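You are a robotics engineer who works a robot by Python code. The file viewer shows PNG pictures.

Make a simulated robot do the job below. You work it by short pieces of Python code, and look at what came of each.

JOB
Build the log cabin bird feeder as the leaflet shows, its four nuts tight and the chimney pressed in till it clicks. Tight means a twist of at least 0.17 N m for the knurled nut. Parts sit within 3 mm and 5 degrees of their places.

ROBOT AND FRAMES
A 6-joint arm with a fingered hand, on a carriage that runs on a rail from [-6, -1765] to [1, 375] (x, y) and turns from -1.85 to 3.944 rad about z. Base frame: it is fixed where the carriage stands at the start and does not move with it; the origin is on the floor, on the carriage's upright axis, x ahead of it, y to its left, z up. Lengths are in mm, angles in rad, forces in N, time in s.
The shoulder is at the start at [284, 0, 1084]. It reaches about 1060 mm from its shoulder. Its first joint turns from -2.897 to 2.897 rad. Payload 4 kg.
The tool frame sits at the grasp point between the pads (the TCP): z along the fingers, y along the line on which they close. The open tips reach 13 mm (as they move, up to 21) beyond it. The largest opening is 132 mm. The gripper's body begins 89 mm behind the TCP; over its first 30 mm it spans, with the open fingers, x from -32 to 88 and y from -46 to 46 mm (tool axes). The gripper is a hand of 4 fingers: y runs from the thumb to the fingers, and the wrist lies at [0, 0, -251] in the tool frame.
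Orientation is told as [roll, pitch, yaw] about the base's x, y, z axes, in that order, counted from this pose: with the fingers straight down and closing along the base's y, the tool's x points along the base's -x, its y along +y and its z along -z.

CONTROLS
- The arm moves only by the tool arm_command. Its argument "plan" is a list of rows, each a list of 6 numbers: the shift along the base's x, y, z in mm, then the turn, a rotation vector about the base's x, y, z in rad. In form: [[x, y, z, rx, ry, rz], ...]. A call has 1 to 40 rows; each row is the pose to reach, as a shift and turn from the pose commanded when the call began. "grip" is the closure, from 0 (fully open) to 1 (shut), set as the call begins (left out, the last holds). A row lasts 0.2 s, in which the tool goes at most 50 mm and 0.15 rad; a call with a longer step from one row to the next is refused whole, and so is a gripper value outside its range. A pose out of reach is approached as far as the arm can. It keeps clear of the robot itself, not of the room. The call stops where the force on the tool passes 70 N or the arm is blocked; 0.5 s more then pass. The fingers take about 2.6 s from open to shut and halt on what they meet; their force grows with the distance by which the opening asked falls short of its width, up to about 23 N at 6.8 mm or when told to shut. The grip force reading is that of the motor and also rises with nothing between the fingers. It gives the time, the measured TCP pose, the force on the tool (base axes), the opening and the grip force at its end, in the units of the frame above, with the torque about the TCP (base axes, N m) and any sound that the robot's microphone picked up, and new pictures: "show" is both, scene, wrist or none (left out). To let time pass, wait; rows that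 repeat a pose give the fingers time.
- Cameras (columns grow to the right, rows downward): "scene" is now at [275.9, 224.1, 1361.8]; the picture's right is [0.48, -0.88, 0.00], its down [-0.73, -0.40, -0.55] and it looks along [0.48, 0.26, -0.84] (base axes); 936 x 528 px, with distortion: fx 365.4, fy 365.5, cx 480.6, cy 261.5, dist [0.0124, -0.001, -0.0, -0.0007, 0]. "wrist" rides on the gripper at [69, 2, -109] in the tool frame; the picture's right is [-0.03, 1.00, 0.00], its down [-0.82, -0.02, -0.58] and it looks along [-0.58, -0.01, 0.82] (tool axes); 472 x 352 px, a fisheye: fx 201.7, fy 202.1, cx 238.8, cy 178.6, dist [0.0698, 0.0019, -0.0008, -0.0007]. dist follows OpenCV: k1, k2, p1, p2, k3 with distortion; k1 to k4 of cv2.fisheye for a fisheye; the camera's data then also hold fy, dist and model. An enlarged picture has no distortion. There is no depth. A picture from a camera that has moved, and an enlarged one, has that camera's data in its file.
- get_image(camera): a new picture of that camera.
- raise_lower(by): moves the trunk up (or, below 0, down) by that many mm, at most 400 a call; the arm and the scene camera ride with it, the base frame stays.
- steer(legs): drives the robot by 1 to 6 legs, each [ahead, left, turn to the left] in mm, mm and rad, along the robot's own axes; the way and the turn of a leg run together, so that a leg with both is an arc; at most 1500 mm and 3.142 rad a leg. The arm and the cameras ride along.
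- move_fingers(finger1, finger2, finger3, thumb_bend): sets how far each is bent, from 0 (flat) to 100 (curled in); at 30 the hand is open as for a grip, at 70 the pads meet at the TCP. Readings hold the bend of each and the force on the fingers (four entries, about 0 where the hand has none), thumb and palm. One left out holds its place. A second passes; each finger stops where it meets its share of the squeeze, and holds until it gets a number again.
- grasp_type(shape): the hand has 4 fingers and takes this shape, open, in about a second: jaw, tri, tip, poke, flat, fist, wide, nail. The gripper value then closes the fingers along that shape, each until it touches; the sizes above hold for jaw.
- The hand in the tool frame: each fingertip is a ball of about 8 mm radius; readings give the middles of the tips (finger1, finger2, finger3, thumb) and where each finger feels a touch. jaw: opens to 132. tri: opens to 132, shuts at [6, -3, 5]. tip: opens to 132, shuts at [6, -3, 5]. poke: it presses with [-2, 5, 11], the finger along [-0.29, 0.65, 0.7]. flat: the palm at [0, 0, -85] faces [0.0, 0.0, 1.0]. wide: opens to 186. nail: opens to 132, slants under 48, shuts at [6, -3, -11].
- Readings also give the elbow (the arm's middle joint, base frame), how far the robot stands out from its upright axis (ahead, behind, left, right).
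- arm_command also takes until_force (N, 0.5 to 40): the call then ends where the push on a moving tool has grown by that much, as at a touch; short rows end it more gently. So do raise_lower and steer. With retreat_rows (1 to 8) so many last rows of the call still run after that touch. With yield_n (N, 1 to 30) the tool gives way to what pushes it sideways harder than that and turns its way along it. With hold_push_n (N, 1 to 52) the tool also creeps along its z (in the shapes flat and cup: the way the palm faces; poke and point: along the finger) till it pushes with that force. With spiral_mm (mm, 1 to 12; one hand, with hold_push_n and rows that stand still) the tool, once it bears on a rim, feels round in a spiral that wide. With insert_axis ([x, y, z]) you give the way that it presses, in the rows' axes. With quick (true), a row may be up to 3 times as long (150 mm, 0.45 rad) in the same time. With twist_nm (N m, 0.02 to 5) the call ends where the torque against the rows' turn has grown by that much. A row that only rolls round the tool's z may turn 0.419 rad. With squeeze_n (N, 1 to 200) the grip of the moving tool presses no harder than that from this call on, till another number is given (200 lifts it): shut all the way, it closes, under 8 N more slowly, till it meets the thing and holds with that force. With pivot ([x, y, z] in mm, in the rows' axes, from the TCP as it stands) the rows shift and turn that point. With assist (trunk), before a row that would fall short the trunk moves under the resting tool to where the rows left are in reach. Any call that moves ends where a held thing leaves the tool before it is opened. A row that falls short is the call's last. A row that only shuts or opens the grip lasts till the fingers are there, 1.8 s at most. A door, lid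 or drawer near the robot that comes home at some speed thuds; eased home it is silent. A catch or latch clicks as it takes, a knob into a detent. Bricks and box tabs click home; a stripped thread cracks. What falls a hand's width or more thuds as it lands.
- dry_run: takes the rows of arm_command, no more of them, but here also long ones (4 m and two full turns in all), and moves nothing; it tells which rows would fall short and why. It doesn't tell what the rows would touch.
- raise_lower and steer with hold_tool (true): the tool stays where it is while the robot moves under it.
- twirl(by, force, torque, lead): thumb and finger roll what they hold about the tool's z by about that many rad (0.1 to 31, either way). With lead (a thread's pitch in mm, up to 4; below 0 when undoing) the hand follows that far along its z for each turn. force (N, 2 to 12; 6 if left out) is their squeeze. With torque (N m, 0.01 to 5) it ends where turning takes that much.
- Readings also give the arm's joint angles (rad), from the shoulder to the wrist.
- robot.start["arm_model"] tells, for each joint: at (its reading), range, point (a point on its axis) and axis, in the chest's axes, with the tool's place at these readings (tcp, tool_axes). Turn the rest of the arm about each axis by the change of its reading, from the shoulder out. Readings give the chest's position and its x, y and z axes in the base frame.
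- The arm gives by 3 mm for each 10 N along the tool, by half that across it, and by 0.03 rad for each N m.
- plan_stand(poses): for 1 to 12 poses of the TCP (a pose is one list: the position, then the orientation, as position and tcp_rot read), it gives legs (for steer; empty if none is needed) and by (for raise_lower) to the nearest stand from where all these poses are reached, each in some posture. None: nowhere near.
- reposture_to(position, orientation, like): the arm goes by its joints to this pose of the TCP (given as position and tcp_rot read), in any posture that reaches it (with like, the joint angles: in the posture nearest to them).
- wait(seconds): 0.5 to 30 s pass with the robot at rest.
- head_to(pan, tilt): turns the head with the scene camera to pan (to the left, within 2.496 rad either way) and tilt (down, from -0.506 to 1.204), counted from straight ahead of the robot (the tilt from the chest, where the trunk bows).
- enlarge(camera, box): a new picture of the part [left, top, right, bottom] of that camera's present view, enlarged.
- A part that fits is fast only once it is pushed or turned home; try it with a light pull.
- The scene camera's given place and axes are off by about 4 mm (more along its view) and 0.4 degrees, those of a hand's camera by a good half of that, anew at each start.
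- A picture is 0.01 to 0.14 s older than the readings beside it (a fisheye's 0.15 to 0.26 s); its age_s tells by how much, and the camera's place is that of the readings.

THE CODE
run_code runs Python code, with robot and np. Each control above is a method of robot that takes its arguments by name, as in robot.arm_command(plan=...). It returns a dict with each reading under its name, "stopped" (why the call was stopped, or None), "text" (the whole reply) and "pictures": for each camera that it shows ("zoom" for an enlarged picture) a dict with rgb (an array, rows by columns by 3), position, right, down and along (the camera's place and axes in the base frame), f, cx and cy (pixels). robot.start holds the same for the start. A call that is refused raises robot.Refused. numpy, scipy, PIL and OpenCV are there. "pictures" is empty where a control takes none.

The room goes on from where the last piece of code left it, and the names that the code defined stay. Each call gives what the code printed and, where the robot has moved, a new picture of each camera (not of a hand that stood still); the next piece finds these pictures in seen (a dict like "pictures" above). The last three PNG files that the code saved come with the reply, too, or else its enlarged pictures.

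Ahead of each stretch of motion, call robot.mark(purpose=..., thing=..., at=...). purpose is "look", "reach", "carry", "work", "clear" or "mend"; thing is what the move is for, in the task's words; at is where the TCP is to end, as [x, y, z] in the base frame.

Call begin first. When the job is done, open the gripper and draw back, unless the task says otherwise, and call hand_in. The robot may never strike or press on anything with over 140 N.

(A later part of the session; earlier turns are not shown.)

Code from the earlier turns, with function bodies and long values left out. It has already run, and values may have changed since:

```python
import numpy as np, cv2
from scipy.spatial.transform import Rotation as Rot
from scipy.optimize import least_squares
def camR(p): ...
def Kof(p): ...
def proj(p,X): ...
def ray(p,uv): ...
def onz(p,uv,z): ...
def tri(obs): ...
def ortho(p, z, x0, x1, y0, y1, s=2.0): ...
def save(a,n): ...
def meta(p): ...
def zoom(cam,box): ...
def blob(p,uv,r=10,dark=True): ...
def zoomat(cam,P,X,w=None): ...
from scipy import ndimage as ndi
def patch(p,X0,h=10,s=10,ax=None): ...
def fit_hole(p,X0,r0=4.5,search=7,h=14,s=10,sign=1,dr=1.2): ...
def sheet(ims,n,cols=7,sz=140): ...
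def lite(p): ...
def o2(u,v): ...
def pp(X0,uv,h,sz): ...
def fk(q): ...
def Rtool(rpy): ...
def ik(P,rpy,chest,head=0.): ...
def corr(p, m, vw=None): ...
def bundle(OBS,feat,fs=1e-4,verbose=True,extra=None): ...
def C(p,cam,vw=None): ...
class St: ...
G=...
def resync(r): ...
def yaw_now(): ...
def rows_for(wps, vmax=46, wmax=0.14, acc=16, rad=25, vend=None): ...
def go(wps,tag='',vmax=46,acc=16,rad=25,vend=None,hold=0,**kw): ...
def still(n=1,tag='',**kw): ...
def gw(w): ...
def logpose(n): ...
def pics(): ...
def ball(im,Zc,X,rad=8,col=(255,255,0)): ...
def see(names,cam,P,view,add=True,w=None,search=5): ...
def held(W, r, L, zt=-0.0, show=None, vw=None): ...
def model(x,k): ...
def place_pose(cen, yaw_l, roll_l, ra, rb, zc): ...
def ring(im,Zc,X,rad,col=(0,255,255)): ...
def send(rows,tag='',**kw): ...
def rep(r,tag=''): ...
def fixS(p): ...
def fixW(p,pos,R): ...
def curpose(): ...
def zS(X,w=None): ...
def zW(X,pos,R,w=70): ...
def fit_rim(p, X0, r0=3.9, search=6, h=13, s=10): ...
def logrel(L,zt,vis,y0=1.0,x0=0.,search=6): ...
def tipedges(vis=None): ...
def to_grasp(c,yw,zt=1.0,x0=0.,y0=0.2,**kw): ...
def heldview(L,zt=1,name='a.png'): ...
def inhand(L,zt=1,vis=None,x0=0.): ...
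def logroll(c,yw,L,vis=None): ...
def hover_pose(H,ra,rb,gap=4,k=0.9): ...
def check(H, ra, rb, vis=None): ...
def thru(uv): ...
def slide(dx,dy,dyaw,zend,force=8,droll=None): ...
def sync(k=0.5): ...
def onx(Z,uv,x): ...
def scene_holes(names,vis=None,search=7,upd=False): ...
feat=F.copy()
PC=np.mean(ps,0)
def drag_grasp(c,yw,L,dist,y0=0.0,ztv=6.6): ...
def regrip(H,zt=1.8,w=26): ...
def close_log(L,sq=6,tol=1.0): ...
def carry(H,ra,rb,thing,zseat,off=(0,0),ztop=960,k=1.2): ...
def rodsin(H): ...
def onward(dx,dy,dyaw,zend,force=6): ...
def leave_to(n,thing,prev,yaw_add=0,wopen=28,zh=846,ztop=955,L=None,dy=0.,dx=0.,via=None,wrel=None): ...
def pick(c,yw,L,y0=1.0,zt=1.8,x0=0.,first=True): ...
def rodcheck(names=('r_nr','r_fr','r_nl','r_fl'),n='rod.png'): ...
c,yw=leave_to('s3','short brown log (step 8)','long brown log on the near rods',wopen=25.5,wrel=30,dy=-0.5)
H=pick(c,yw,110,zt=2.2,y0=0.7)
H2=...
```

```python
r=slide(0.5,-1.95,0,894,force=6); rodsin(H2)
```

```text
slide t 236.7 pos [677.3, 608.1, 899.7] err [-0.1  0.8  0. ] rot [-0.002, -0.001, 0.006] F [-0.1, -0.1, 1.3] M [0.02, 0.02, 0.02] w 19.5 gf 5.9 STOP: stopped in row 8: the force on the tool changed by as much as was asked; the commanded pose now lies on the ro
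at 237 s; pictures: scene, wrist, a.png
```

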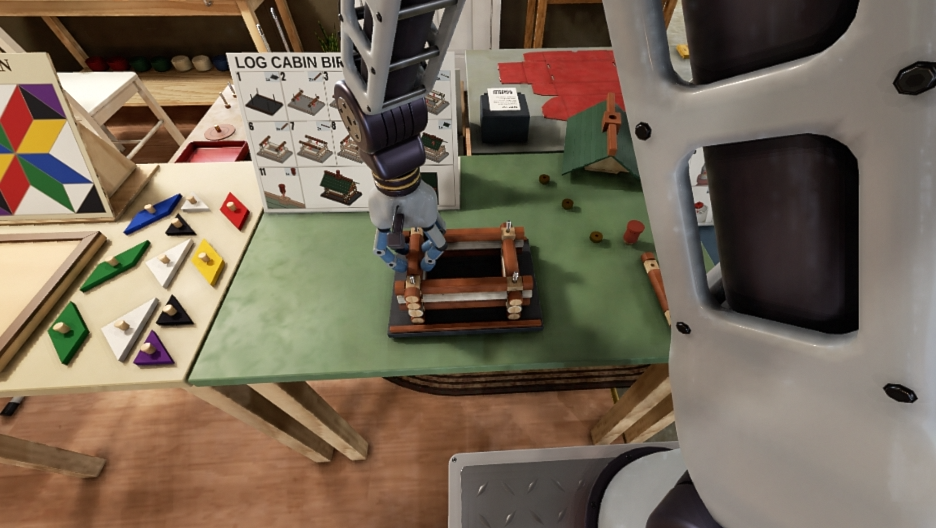

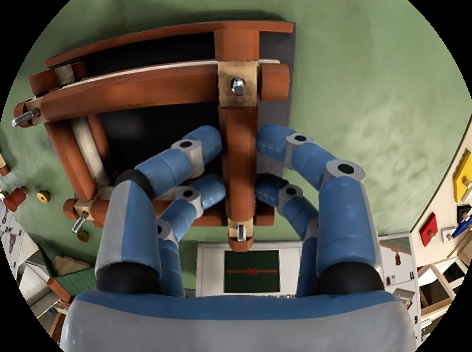

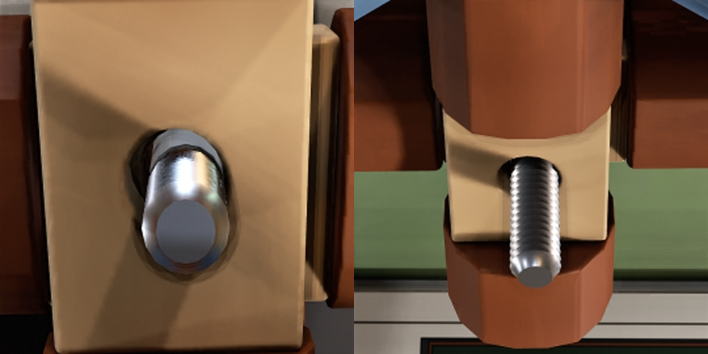

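```python
c,yw=leave_to('s2','last short brown log (step 8)','short brown log on the left rods',wopen=30,dy=-1.0)
H=pick(c,yw,110,zt=2.2,y0=0.9)
if H is not None and abs(H['roll'])<0.21 and G.last['grip_width']>17:
    H2,out=carry(H,'r_nr','r_fr','last short brown log onto the right rods (step 8)',899,k=1.0)
```

```text
open t 238.0 pos [677.2, 608.0, 899.5] err [-0.2  0.7 -0.2] rot [-0.002, 0.0, 0.006] F [-0.08, 0.33, 0.62] M [0.02, -0.04, 0.0] w 28.9 gf 0.2 
 t 241.6 pos [640.9, 173.4, 845.0] err [-1.9 -0.5 -1. ] rot [0.002, 0.003, -0.004] F [-0.4, 0.5, 0.7] M [0.0, 0.01, 0.01] w 29.3 gf 0.0 
in tool: near [54.4   0.75 29.81] far [-55.6    1.44  29.81] mid [-0.6   1.1  29.81] yaw -0.0063 fit [np.float64(3.86), np.float64(0.108), np.float64(3.9), np.float64(0.11)]
true-cmd [-0.51 -0.16  0.59]
 t 243.2 pos [643.7, 173.9, 817.0] err [ 0.7 -0.1 -1.7] rot [-0.001, 0.001, 0.007] F [-0.3, -0.1, 0.1] M [0.0, -0.02, -0.01] w 29.3 gf 0.0 
in tool: near [56.03  0.02  1.68] far [-53.97  -0.28   1.68] mid [ 1.03 -0.13  1.68] yaw 0.0028 fit [np.float64(3.79), np.float64(0.06), np.float64(3.88), np.float64(0.094)]
settle t 243.9 pos [643.4, 173.1, 817.5] err [ 0.3  0.5 -1.2] rot [-0.001, 0.001, 0.007] F [0.4, 0.2, -0.9] M [-0.02, -0.01, -0.02] w 29.3 gf 0.0 
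in tool: near [55.93  1.04 -0.06] far [-54.07   0.72  -0.06] mid [ 0.93  0.88 -0.06] yaw 0.0029 fit [np.float64(3.84), np.float64(0.066), np.float64(3.93), np.float64(0.09)]
close t 245.2 pos [643.4, 173.1, 817.4] err [ 0.3  0.5 -1.3] rot [-0.001, 0.001, 0.007] F [0.28, -0.37, 0.23] M [-0.04, 0.01, -0.02] w 17.9 gf 6.2 
[4.7, 6.1, 5.7, 0.1, 5.0, 0.1] [[19.5, 11.6, 4.9], [-18.2, 10.9, 5.0], [-18.8, -12.5, 4.4], [17.1, -10.9, 5.4]]
in tool: near [55.97  1.   -0.65] far [-54.02  -0.44  -0.65] mid [ 0.98  0.28 -0.65] yaw 0.0131 fit [np.float64(3.83), np.float64(0.069), np.float64(3.9), np.float64(0.157)]
roll deg -2.6 edge z -0.25
 t 248.3 pos [680.7, 450.4, 924.8] err [ 1.9  1.  -1.9] rot [-0.043, 0.002, 0.009] F [-0.6, 0.1, 0.3] M [0.03, 0.02, -0.01] w 18.4 gf 5.5 
in tool: near [56.05  1.19 -1.26] far [-53.94  -0.25  -1.26] mid [ 1.06  0.47 -1.26] yaw 0.013 fit [np.float64(3.68), np.float64(0.056), np.float64(3.95), np.float64(0.112)]
roll deg -2.3 edge z -0.0
A by reading: need [-1.85 -1.28]  by scene: need [ 0.26 -1.59] r 3.8 e 0.048 True
B by reading: need [-1.84 -1.1 ]  by scene: need [ 0.27 -1.42] r 3.89 e 0.061 True
at 248 s; pictures: scene, wrist, sh.png, chk.png
```

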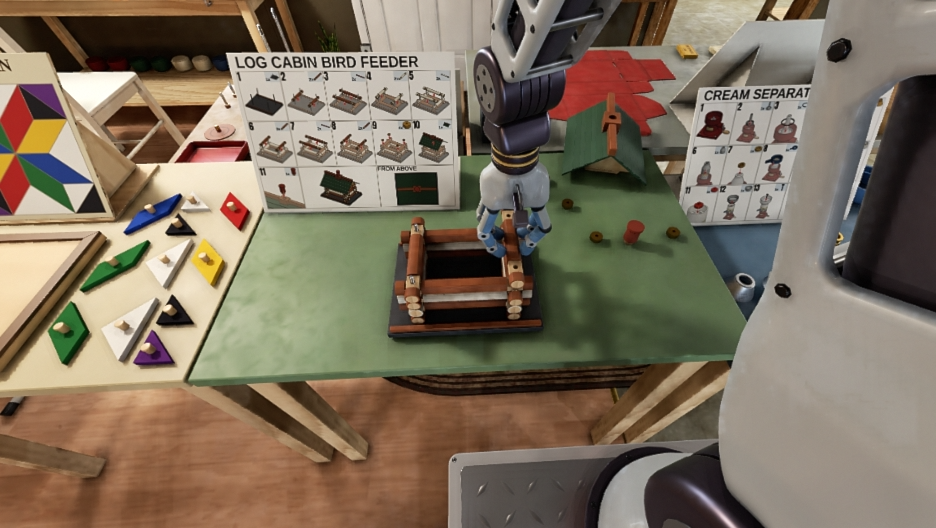

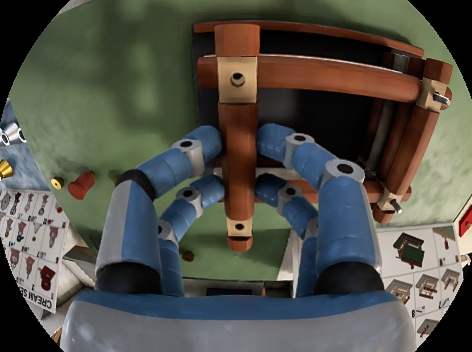

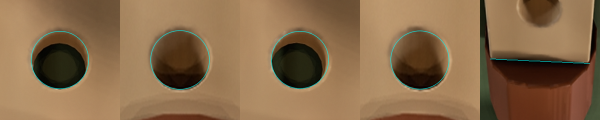

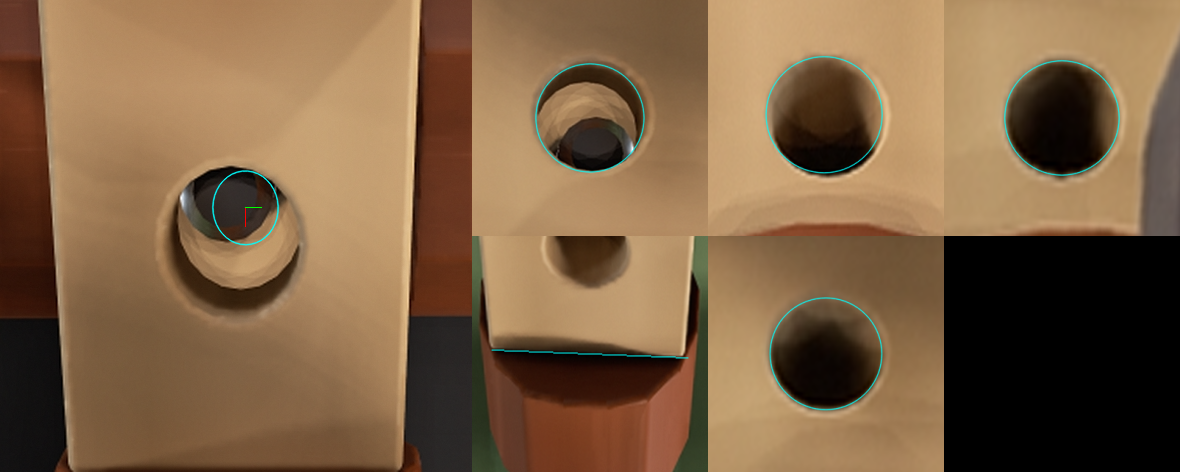

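```python
r=slide(-0.9,-1.3,0,893,force=6); rodsin(H2)
Z=zS(feat['n2']-[0,0,8],36); save(Z['rgb'],'b.png'); Zn=Z
Z=zS(feat['r_nl']-[0,0,14],60); save(Z['rgb'],'c.png')
```

```text
slide t 250.3 pos [677.3, 447.5, 906.1] err [-0.6 -0.6  0. ] rot [-0.043, 0.002, 0.009] F [-0.1, -0.5, 0.1] M [-0.01, -0.01, -0.02] w 19.2 gf 5.4 STOP: stopped in row 7: the force on the tool changed by as much as was asked; the commanded pose now lies on the ro
at 250 s; pictures: scene, wrist, a.png, b.png, c.png
```

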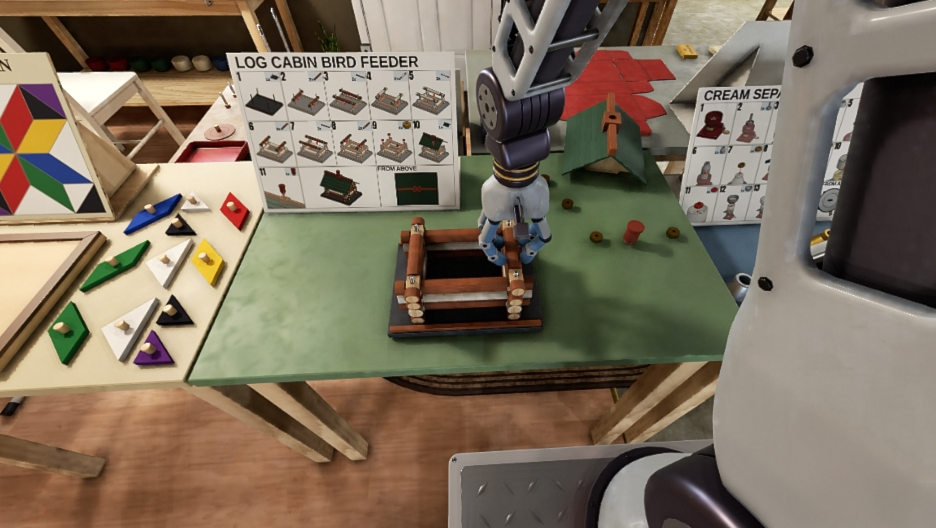

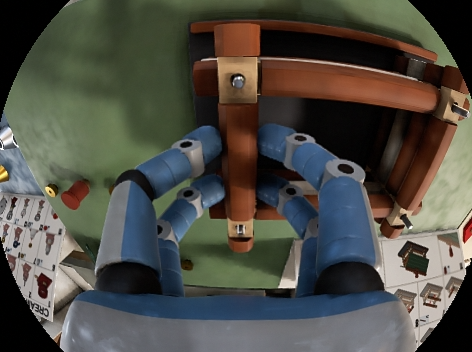

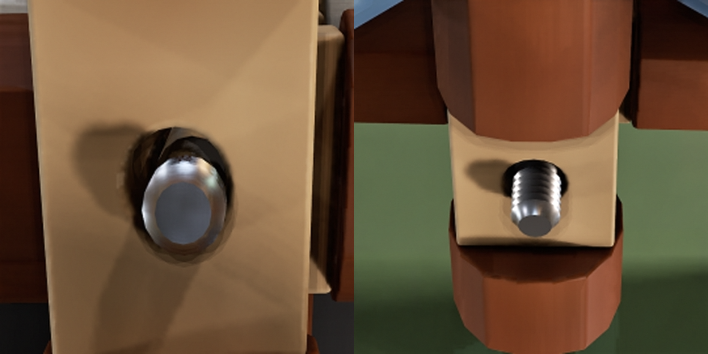

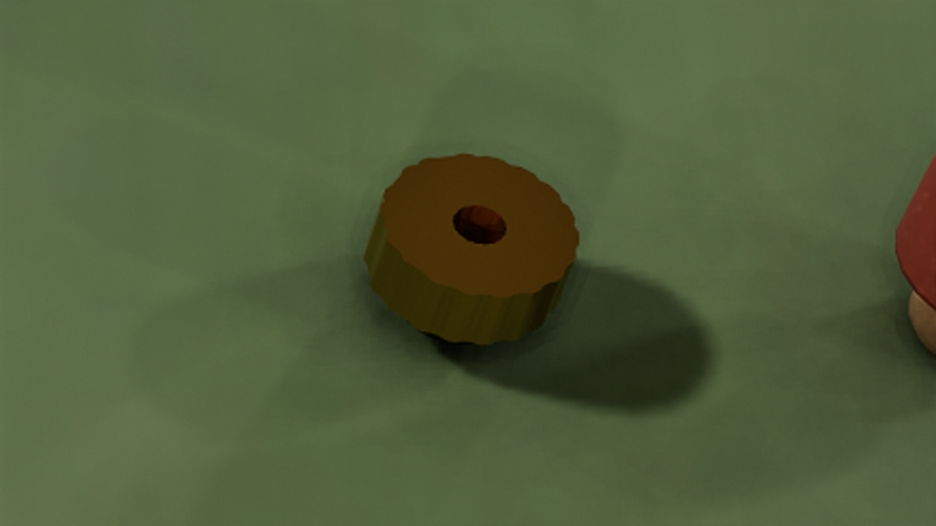

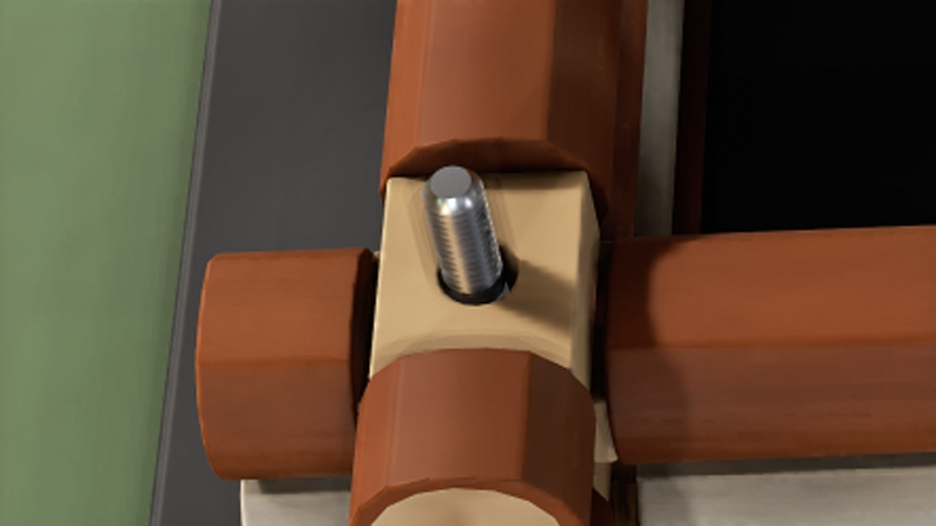

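```python
r=onward(0.8,0.35,0,893); rodsin(H2)
X=feat['n2']; print(X)
im=patch(Zn,X,16,10); save(im,'b.png')
# nut sizes from the outline
for uv in [(384,215),(578,236),(467,154),(497,296)]: print(np.linalg.norm(onz(Zn,uv,X[2])-X).round(2))
for z in (808,806,804): print(z,np.linalg.norm((onz(Zn,(470,345),z)-X)[:2]).round(2))
```

```text
on t 252.1 pos [678.3, 448.5, 895.7] err [-0.4  0.   0. ] rot [-0.043, 0.002, 0.009] F [-0.2, -1.3, 0.2] M [0.03, -0.01, -0.02] w 19.2 gf 5.5 STOP: stopped in row 4: the force on the tool changed by as much as was asked; the commanded pose now lies on the ro
[777.99 260.57 815.97]
12.0
12.36
12.34
12.24
808 13.6
806 11.76
804 9.96
at 252 s; pictures: scene, wrist, a.png, b.png
```

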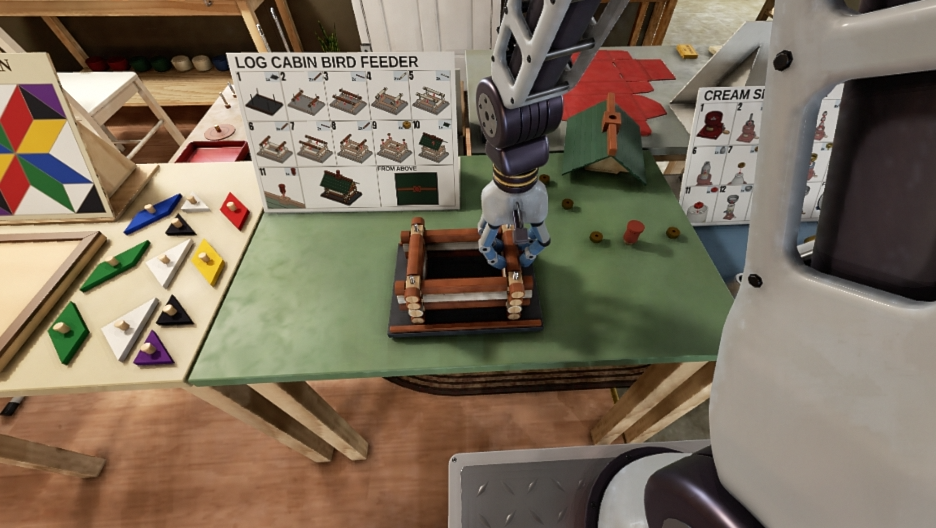

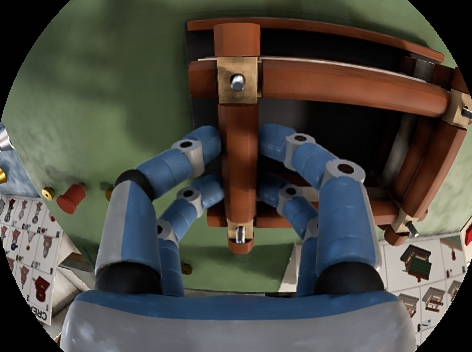

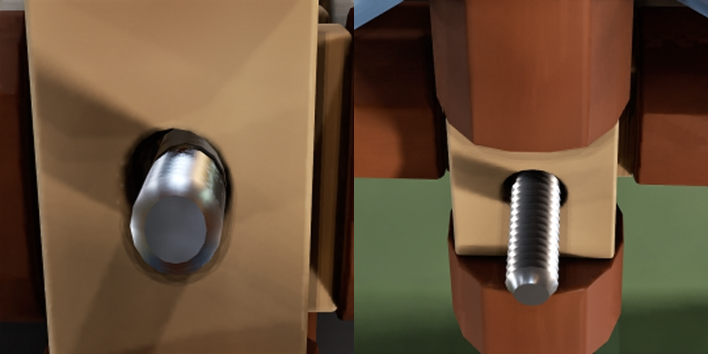

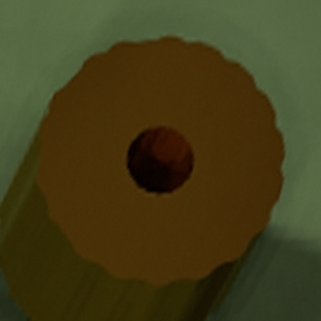

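```python
robot.mark(purpose='clear',thing='last short brown log',at=[G.cmd[0]+10,G.cmd[1]-10,945])
still(1,'open',grip=gw(31))
p=G.cmd.copy()
r=go([[p[0],p[1],935,0,0,0],[p[0]+20,p[1]-35,950,0,0,0]],rad=12)
robot.mark(purpose='reach',thing='first knurled nut (step 9)',at=[784,263,817])
r=robot.grasp_type(shape='tip'); rep(r); print(r['fingertips'],r['bend'])
rodcheck()
```

```text
open t 253.4 pos [678.3, 448.5, 895.5] err [-0.4  0.  -0.2] rot [-0.043, 0.002, 0.009] F [-0.1, 0.08, 0.39] M [0.0, 0.0, 0.01] w 31.5 gf 0.0 
 t 254.9 pos [699.0, 414.6, 949.7] err [ 0.3  1.1 -0.3] rot [-0.002, 0.0, 0.003] F [-1.2, 0.3, 0.3] M [0.04, -0.04, 0.0] w 32.2 gf 0.1 
 t 255.8 pos [699.8, 414.3, 949.4] err [ 1.1  0.8 -0.6] rot [-0.003, 0.0, 0.003] F [0.9, -0.2, 1.0] M [0.0, -0.01, 0.0] w 124.4 gf 0.1 
[[18.4, 72.9, 6.3], [-18.5, 72.9, 5.9], [-17.8, -72.8, 5.3], [18.4, -72.4, 5.9]] [31.0, 31.0, 31.0, 32.0]
at 256 s; pictures: scene, wrist, rod.png
```

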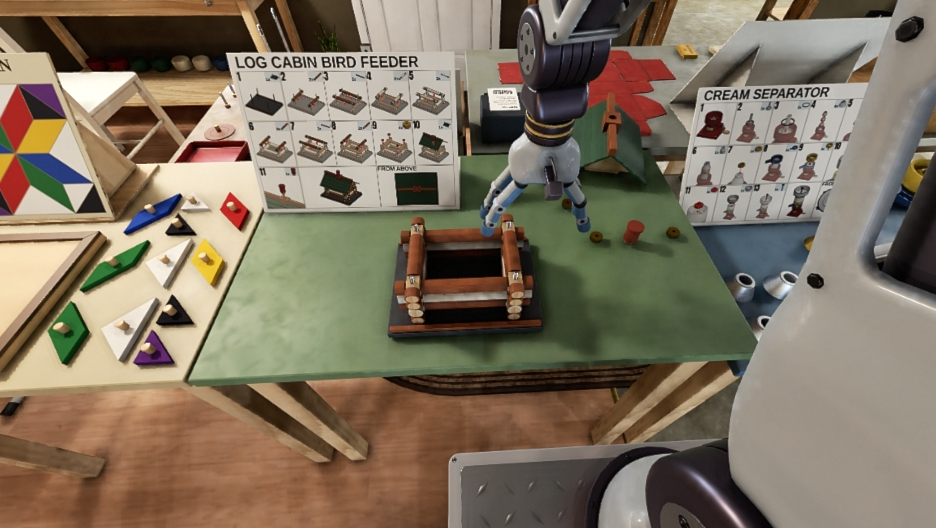

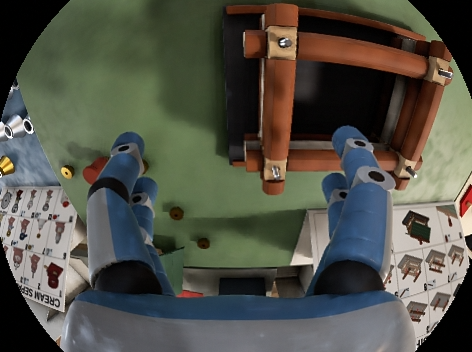

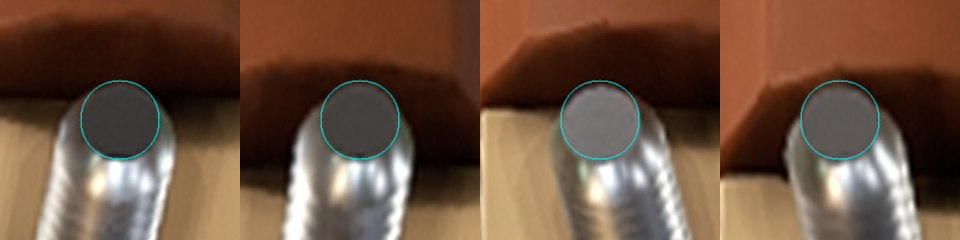

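```python
X=feat['n3']; print(X)
robot.mark(purpose='reach',thing='first knurled nut (step 9)',at=[X[0]+6,X[1]+3,817])
r=go([[X[0]+6,X[1]+3,930,0],[X[0]+6,X[1]+3,846,0]],rad=[(80,50)],vend=8,grip=gw(36)); print(r['fingertips'],r['bend'])
pos,R=curpose(); Z=zW(pos+R@[6,0,12],pos,R,150); im=Z['rgb'].copy()
for t in r['fingertips']: ball(im,Z,pos+R@t)
save(im,'a.png'); Z=zS(pos+[0,0,10],110); save(Z['rgb'],'b.png')
```

```text
[878.22 299.24 815.98]
 t 258.5 pos [884.3, 302.8, 844.7] err [ 0.1  0.6 -1.3] rot [-0.003, 0.0, 0.003] F [-0.7, 0.1, -0.9] M [-0.02, 0.0, 0.0] w 36.6 gf 0.0 
[[18.3, 23.8, 5.3], [-18.4, 24.6, 5.0], [-18.6, -25.1, 4.7], [18.3, -25.6, 5.0]] [60.0, 60.0, 60.0, 58.0]
at 258 s; pictures: scene, wrist, a.png, b.png
```

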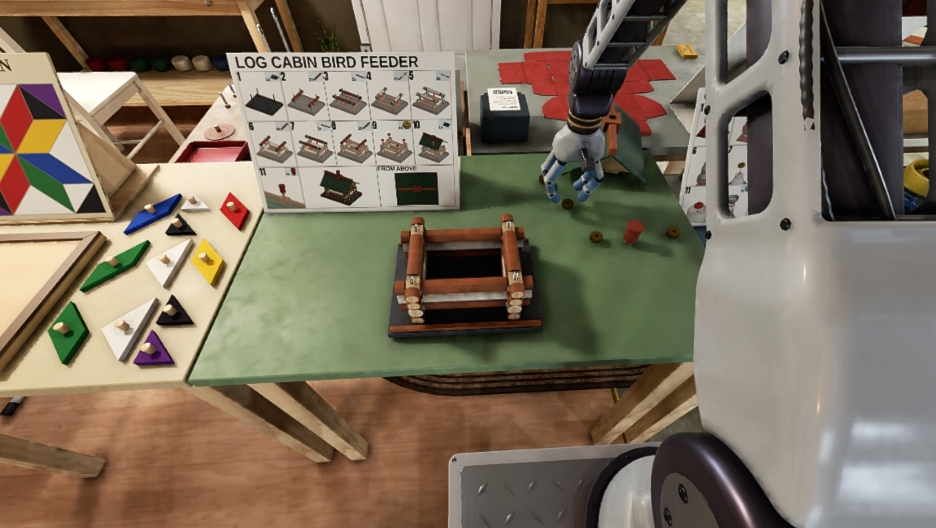

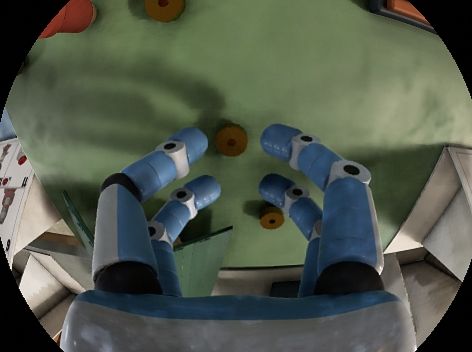

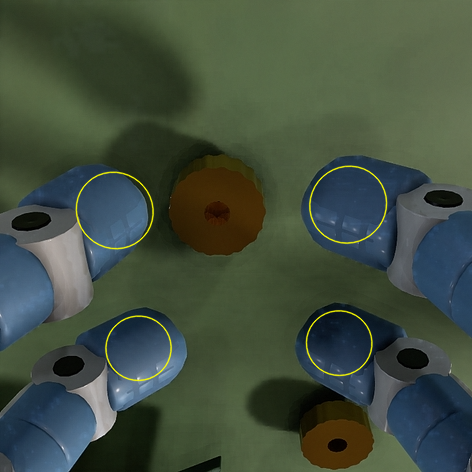

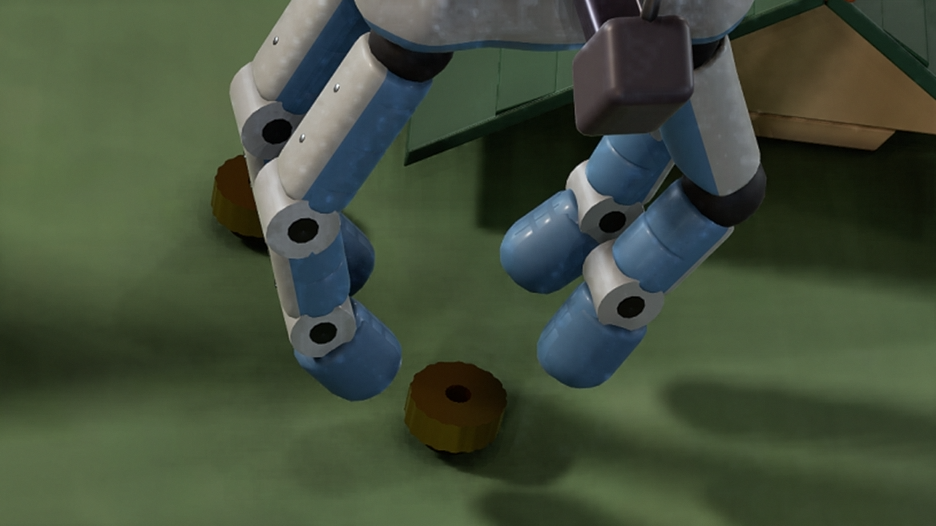

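```python
src23='''
def fit_nut(Z,X0,vis=None,search=7):
    # hole of the nut, on the plane of its top
    Xc,r,e,v=fit_hole(Z,X0,3.3,search=search,h=search+8,dr=0.9)
    if vis is not None: vis.append(v)
    return Xc,r,e
def nutrel(zt,vis,x0=18.,y0=0.):
    pos,R=curpose(); X=pos+R@[x0,y0,zt]; Z=zW(X,pos,R,80); Xc,r,e=fit_nut(Z,X,vis); c=R.T@(Xc-pos)
    print('nut in tool',c,'r',round(r,2),'e',round(e,3)); return c,Z,Xc
'''
open('hlp.py','a').write(src23); exec(src23)
vis=[]; c,Z,Xc=nutrel(G.cmd[2]-816,vis,6,-3); te=tipedges()
Zs=zS(feat['n3']); print(fit_nut(Zs,feat['n3'],vis)); sheet(vis,'sh.png',2,250)
```

```text
nut in tool [ 2.89 -1.11 29.99] r 7.71 e 0.201
tip edges [-18.6  14.  -13.1  13.8] mid [-2.3   0.35]
(array([878.23, 299.39, 815.98]), np.float64(3.350498383951609), np.float64(0.02657648750746162))
at 258 s; pictures: sh.png
```

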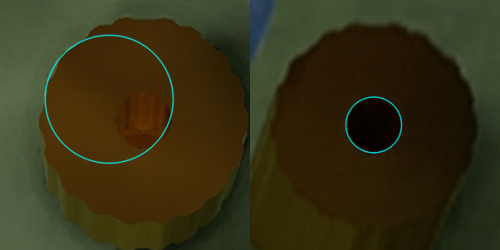

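```python
src24='''
def fit_knob(Z,X0,vis=None,R0_=12.15,search=8):
    X=np.array(X0,float); s=10; h=R0_+search+3
    for it in range(3):
        im=patch(Z,X,h,s); f=np.log(ndi.gaussian_filter(im.astype(float),(1.5,1.5,0))+6); c=int(h*s)
        g=f[...,0]-f[...,1]                      # redness: the top face is the reddest
        gy,gx=np.gradient(g); ang=np.linspace(0,2*np.pi,90,endpoint=False)
        sr=search if it==0 else 1.0; st=.5 if it==0 else .1; o=np.arange(-sr,sr+1e-6,st)*s; OY,OX=np.meshgrid(o,o,indexing='ij')
        sc=0
        if it==0: gy,gx=ndi.gaussian_filter(gy,3),ndi.gaussian_filter(gx,3)
        else: gy,gx=ndi.gaussian_filter(gy,1.8),ndi.gaussian_filter(gx,1.8)
        for a in ang:
            yy=c+OY+R0_*s*np.sin(a); xx=c+OX+R0_*s*np.cos(a)
            d=-(ndi.map_coordinates(gy,[yy,xx],order=1)*np.sin(a)+ndi.map_coordinates(gx,[yy,xx],order=1)*np.cos(a))
            sc=sc+np.sqrt(np.clip(d,0,None))
        i,j=np.unravel_index(np.argmax(sc),sc.shape); X=X+[-o[i]/s,-o[j]/s,0]
    if vis is not None:
        v=patch(Z,X,16,10); cv2.circle(v,(160,160),int(R0_*10),(0,255,255),1,cv2.LINE_AA); cv2.circle(v,(160,160),33,(0,255,255),1,cv2.LINE_AA); vis.append(v)
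    return X,sc.max()
def nutrel(zt,vis,x0=18.,y0=-2.3):
    pos,R=curpose(); X=pos+R@[x0,y0,zt]; Z=zW(X,pos,R,90); Xc,q=fit_knob(Z,X,vis); c=R.T@(Xc-pos)
    print('nut in tool',c,'q',round(q,2)); return c,Z,Xc
'''
open('hlp.py','a').write(src24); exec(src24)
vis=[]; c,Z,Xc=nutrel(G.cmd[2]-816,vis,6,-3); print(fit_knob(Zs,feat['n3'],vis)); sheet(vis,'sh.png',2,320)
```

```text
nut in tool [ 5.61 -5.4  30.01] q 18.68
(array([877.82, 299.34, 815.98]), np.float64(16.395189313405005))
at 258 s; pictures: sh.png
```

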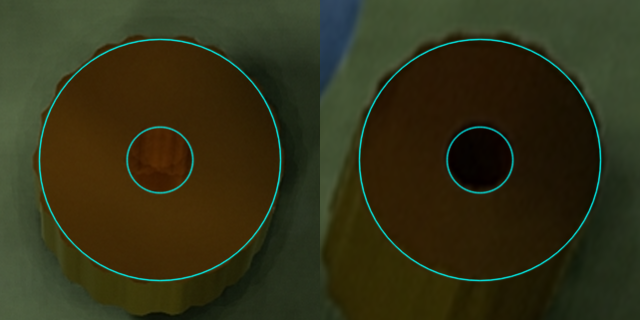

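```python
src25=src24.replace('R0_=12.15','R0_=12.3'); open('hlp.py','a').write(src25); exec(src25)
PX,PY=18.3,-2.3
G.cmd[2]-=0.6
pos,R=curpose(); d=R@[5.3-PX,-5.35-PY,0]; P=G.cmd+[d[0],d[1],0]
r=go([[P[0],P[1],833,0],[P[0],P[1],818.5,0]],vmax=14,acc=8,vend=4,rad=6,until_force=3); print(r['fingertips'])
vis=[]; c,Z,Xc=nutrel(G.cmd[2]-816,vis); te=tipedges(); pos,R=curpose()
Zs=zS(feat['n3'],60); save(Zs['rgb'],'b.png'); save(Z['rgb'],'a.png')
```

```text
t 260.2 pos [897.8, 299.0, 818.0] err [ 0.6 -0.2 -0.5] rot [-0.003, 0.0, 0.003] F [1.3, 0.5, -0.1] M [-0.04, -0.01, -0.01] w 36.7 gf 0.1 
[[18.4, 24.3, 5.5], [-18.9, 25.5, 4.8], [-18.3, -26.3, 5.4], [18.3, -25.6, 5.0]]
nut in tool [19.7  -1.49  2.5 ] q 21.63
tip edges [-18.15  17.95 -17.65  18.35] mid [-0.1   0.35]
at 260 s; pictures: scene, wrist, b.png, a.png
```

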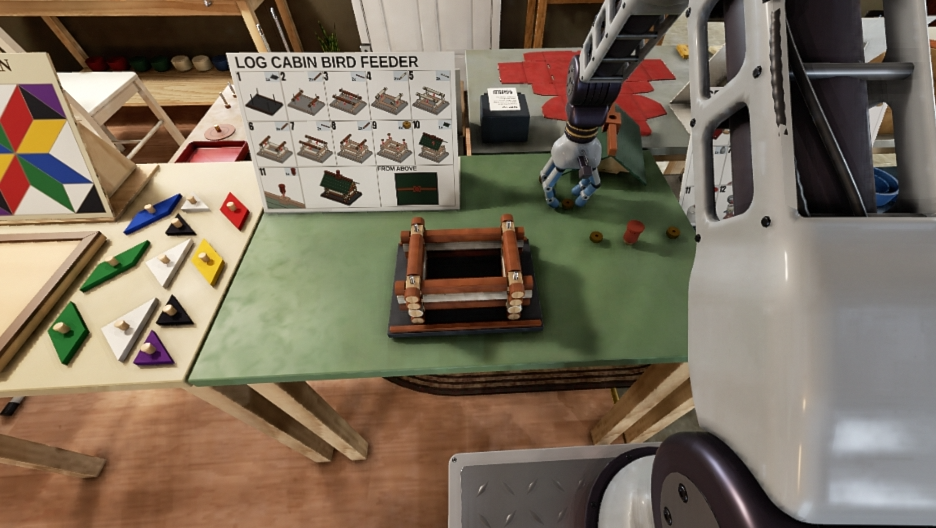

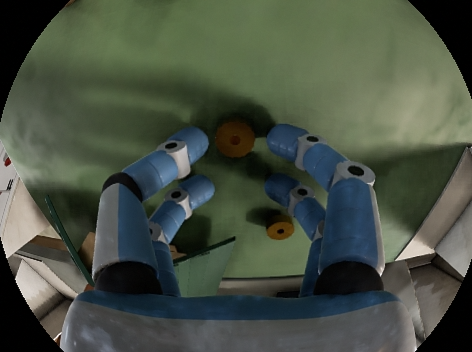

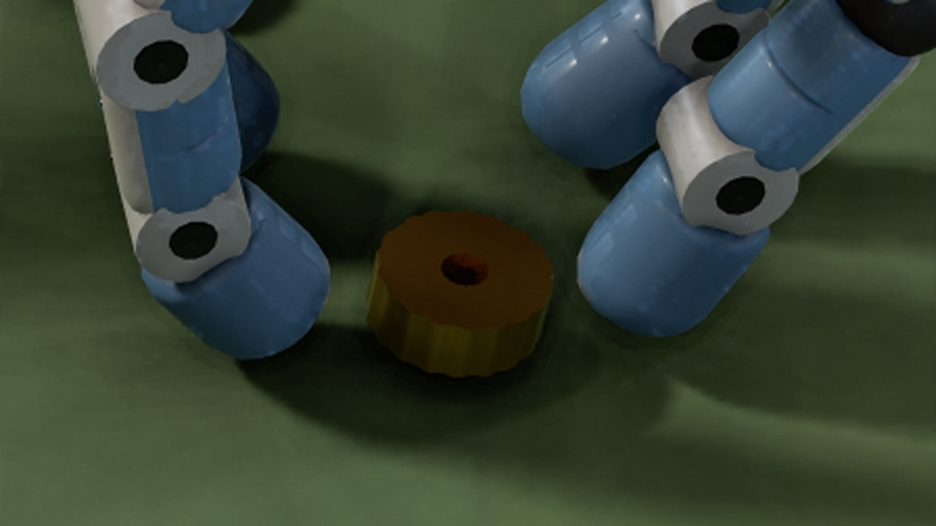

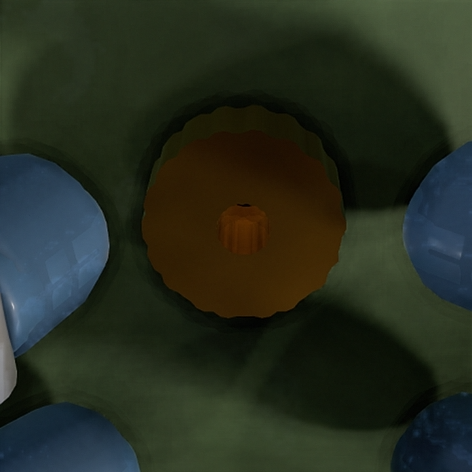

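```python
PX,PY=18.3,0.0
r=send([[-1.3,-1.6,0,0,0,0]]*2,'centre')
vis=[]; c,Z,Xc=nutrel(G.cmd[2]-816,vis,PX,PY)
if abs(c[1]-PY)<1.2 and abs(c[0]-PX)<1.5:
    r=still(1,'close',grip=1.0,squeeze_n=8); print(r['fingertips'],r['finger forces'],r.get('touch'))
    c,Z,Xc=nutrel(G.cmd[2]-816,vis,PX,PY)
Zs=zS(feat['n3'],60); save(np.hstack([cv2.resize(Zs['rgb'],(837,472)),Z['rgb']]),'b.png'); sheet(vis,'sh.png',2,200)
```

```text
centre t 260.7 pos [896.1, 297.3, 818.6] err [ 0.2 -0.3  0.1] rot [-0.003, 0.0, 0.001] F [-0.1, -0.6, 0.3] M [-0.04, 0.02, 0.0] w 36.7 gf 0.1 
nut in tool [19.  -0.4  2.5] q 22.69
close t 262.0 pos [896.2, 297.6, 818.7] err [ 0.3 -0.   0.2] rot [-0.003, 0.0, 0.003] F [-0.05, 0.09, 0.12] M [0.0, 0.0, 0.03] w 17.6 gf 0.0 
[[18.0, 20.9, 4.5], [-18.5, 9.7, 5.8], [-18.0, -10.0, 4.2], [18.0, -19.9, 4.6]] [0.1, 0.0, 0.0, 0.1, 0.1, 0.0] None
nut in tool [18.1  0.8  2.5] q 23.06
at 262 s; pictures: scene, wrist, b.png, sh.png
```

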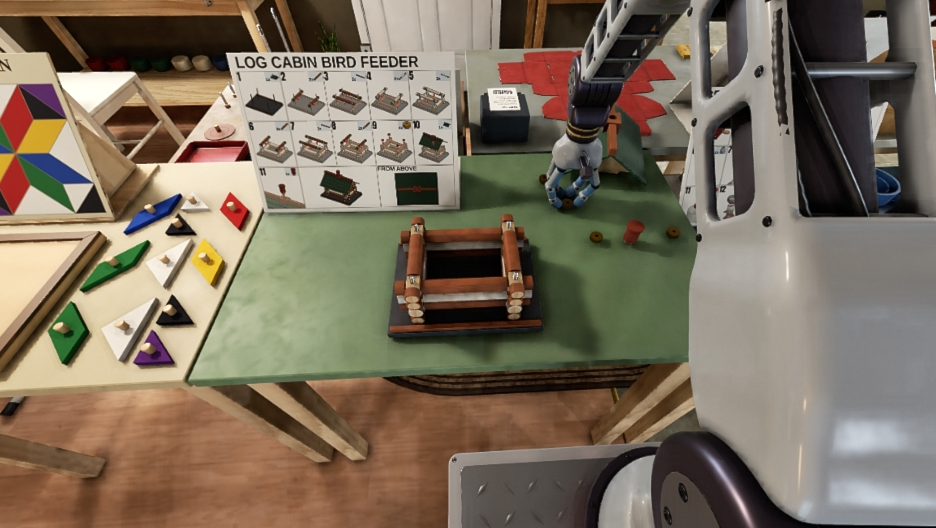

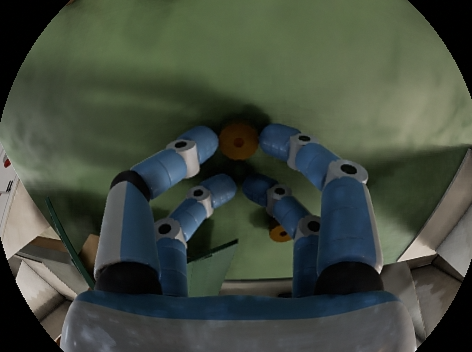

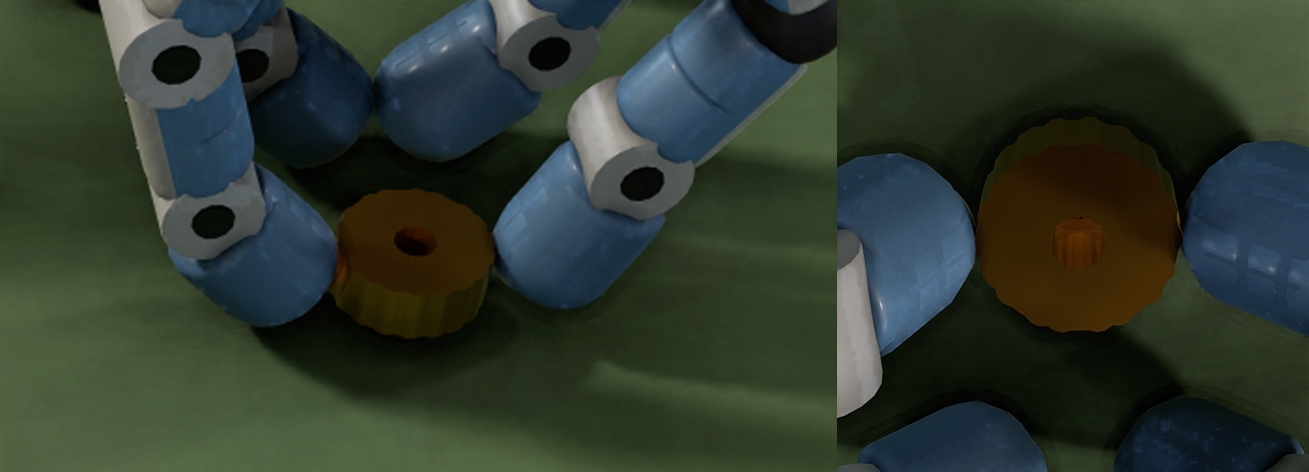

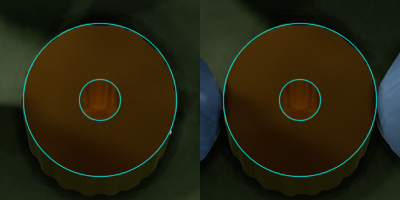

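```python
r=robot.wait(seconds=0.6); rep(r); print(r['fingertips'],r['finger forces'],r.get('touch'),r['bend'])
vis=[]; c,Z,Xc=nutrel(G.cmd[2]-816,vis,PX,PY)
Zs=zS(feat['n3'],60); save(np.hstack([cv2.resize(Zs['rgb'],(837,472)),Z['rgb']]),'b.png')
```

```text
t 262.9 pos [896.1, 297.5, 818.4] err [ 0.2 -0.1 -0.1] rot [-0.003, 0.0, 0.003] F [-0.34, -0.14, -0.04] M [-0.02, -0.04, 0.02] w 12.9 gf 8.9 
[[18.6, 17.8, 6.0], [-18.2, 4.9, 5.4], [-18.7, -5.6, 5.6], [18.6, -17.1, 5.2]] [6.4, 0.1, 0.0, 0.0, 6.5, 0.0] [[19.4, 12.0, 5.0], None, None, [17.0, -11.8, 4.6]] [64.0, 71.0, 71.0, 64.0]
nut in tool [17.9  0.3  2.5] q 18.12
at 263 s; pictures: scene, wrist, b.png
```

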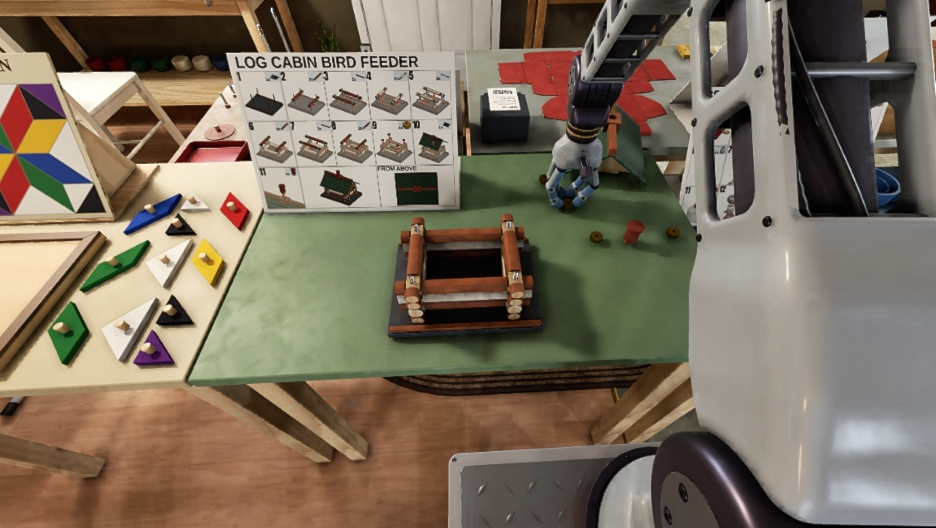

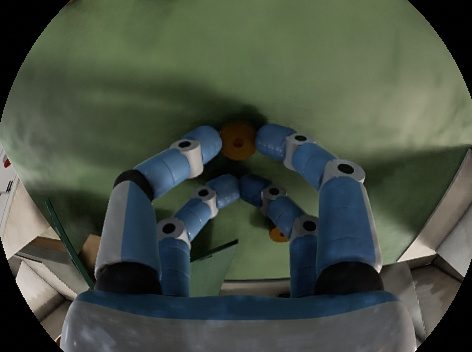

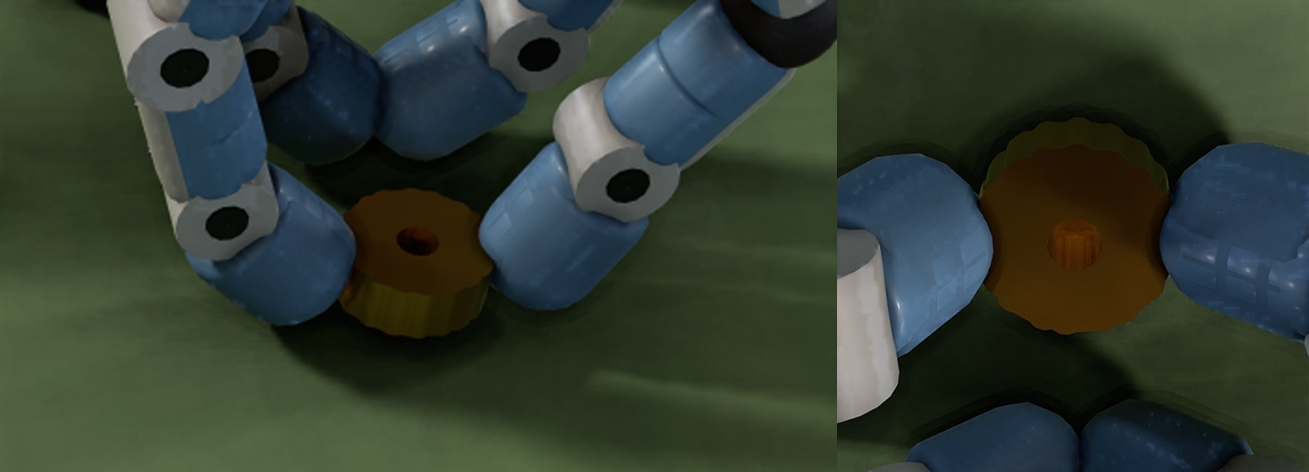

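```python
NH=np.array([17.9,0.3,2.5])
def nut_pose(rn,gap,yaw=0.):
    R=Rtool([0,0,yaw]); return np.r_[feat[rn]+[0,0,gap+16]-R@NH,yaw]
T=nut_pose('r_fr',4.5); print(T)
robot.mark(purpose='carry',thing='first knurled nut onto the far right rod (step 9)',at=[T[0],T[1],T[2]-6])
p=G.cmd.copy()
r=go([[p[0],p[1],955,0],[T[0],T[1],955,0],T],rad=[(60,70),(45,9)],vend=7,acc=10); print(r['finger forces'],r.get('touch'))
vis=[]; c,Z,Xc=nutrel(NH[2],vis,NH[0],NH[1]); pos,R=curpose()
X=pos+R@c; Zs=zS(X-[0,0,12],60); Xs,rr,e=fit_nut(Zs,X,vis); print('reading need',(feat['r_fr']-X)[:2],'scene need',(feat['r_fr']-Xs)[:2],rr,e,X)
Z=zW(X+[0,0,-8],pos,R,120)
save(np.hstack([cv2.resize(Zs['rgb'],(837,472)),Z['rgb']]),'b.png'); sheet(vis,'sh.png',2,200)
```

```text
[750.69 449.27 935.86   0.  ]
 t 266.0 pos [752.2, 448.1, 937.4] err [ 1.5 -1.2  1.5] rot [-0.003, 0.0, 0.003] F [0.8, -1.2, -0.4] M [-0.04, -0.03, 0.03] w 12.8 gf 8.0 
[6.3, 0.1, 0.0, 0.0, 6.2, 0.1] [[19.9, 12.2, 5.0], None, None, [16.9, -12.4, 5.0]]
nut in tool [18.   0.6  2.5] q 10.95
reading need [-1.41  0.93] scene need [-0.22 -0.08] 3.3000024157129895 0.02659857538496624 [734.2  448.64 934.9 ]
at 266 s; pictures: scene, wrist, b.png, sh.png
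```

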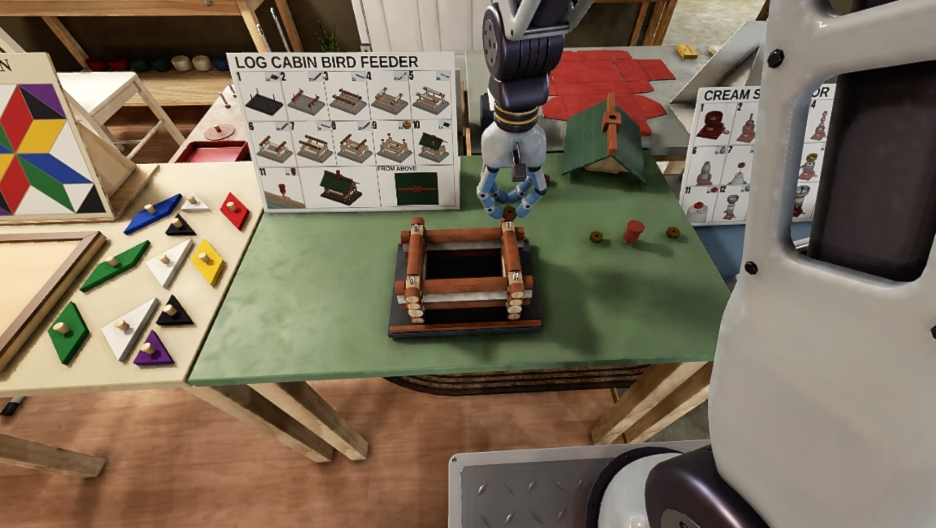

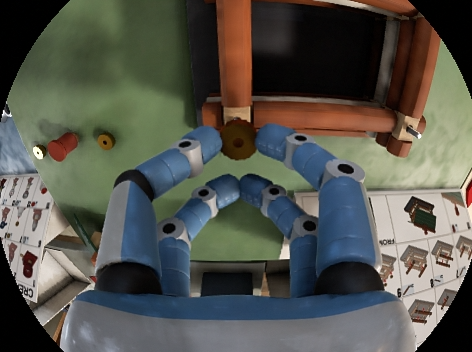

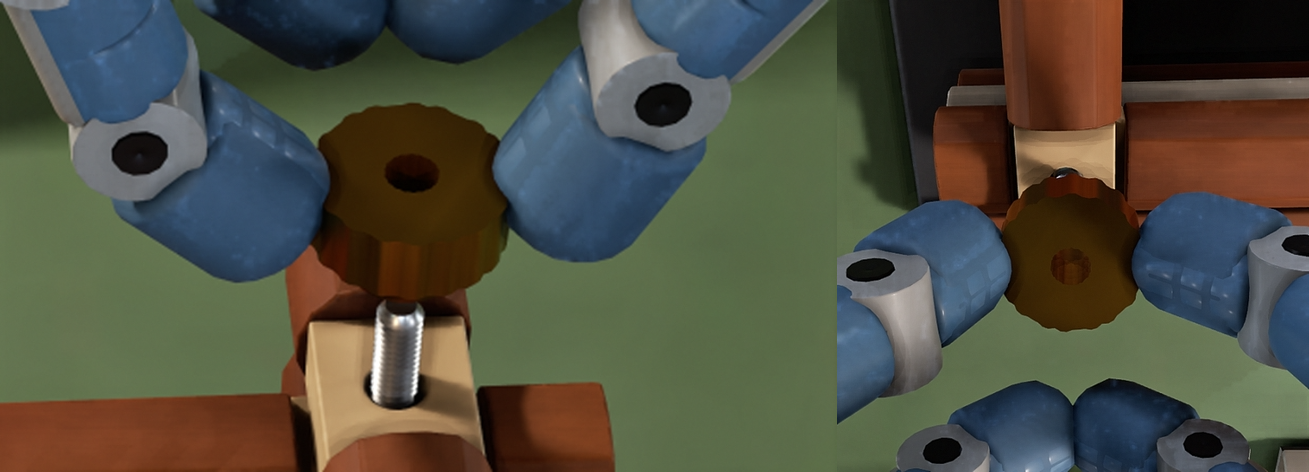

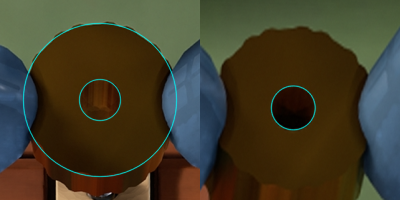

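```python
src26='''
def pnp(obs,pos,R,sp=1.0,sr=0.0015):
    # obs: (world point, unit ray in tool frame); returns the tool pose
    def f(x):
        Rn=Rot.from_rotvec(x[3:]).as_matrix()@R; o=pos+x[:3]+Rn@PC
        return np.r_[np.concatenate([((X-o)/np.linalg.norm(X-o)-Rn@d)/0.0008 for X,d in obs]),x[:3]/sp,x[3:]/sr]
    s=least_squares(f,np.zeros(6),x_scale=[1,1,1,.002,.002,.002],loss='soft_l1',f_scale=2)
    print('pnp shift',s.x[:3],s.x[3:]*1000,'res',np.abs(s.fun[:-6]).max().round(1)); return pos+s.x[:3],Rot.from_rotvec(s.x[3:]).as_matrix()@R
def sight(names,vis,pos,R):
    obs=[]
    for n in names:
        Z=zW(feat[n],pos,R,60)
        try: Xc,r_,e=fit_nut(Z,feat[n],vis,search=5)
        except Exception as ex: continue
        ok=e<0.08 and abs(r_-3.3)<0.25; print(n,(Xc-feat[n])[:2],round(r_,2),round(e,3),ok)
        if ok: obs.append((feat[n],R.T@ray(Z,proj(Z,Xc)[0])))
    return obs
'''
open('hlp.py','a').write(src26); exec(src26)
vis=[]; obs=sight(['n1','n2'],vis,pos,R)
Zr=zW(feat['r_fl'],pos,R,40); vis.append(patch(Zr,feat['r_fl'],6,20))
Xb=np.r_[feat['r_fr'][:2],898.8]; Zb=zW(Xb,pos,R,50); vis.append(patch(Zb,Xb,15,10)); sheet(vis,'sh.png',4,240)
```

```text
n1 [ 1.63 -2.65] 3.24 0.046 True
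n2 [ 1.28 -2.26] 3.34 0.027 True
at 266 s; pictures: sh.png
```

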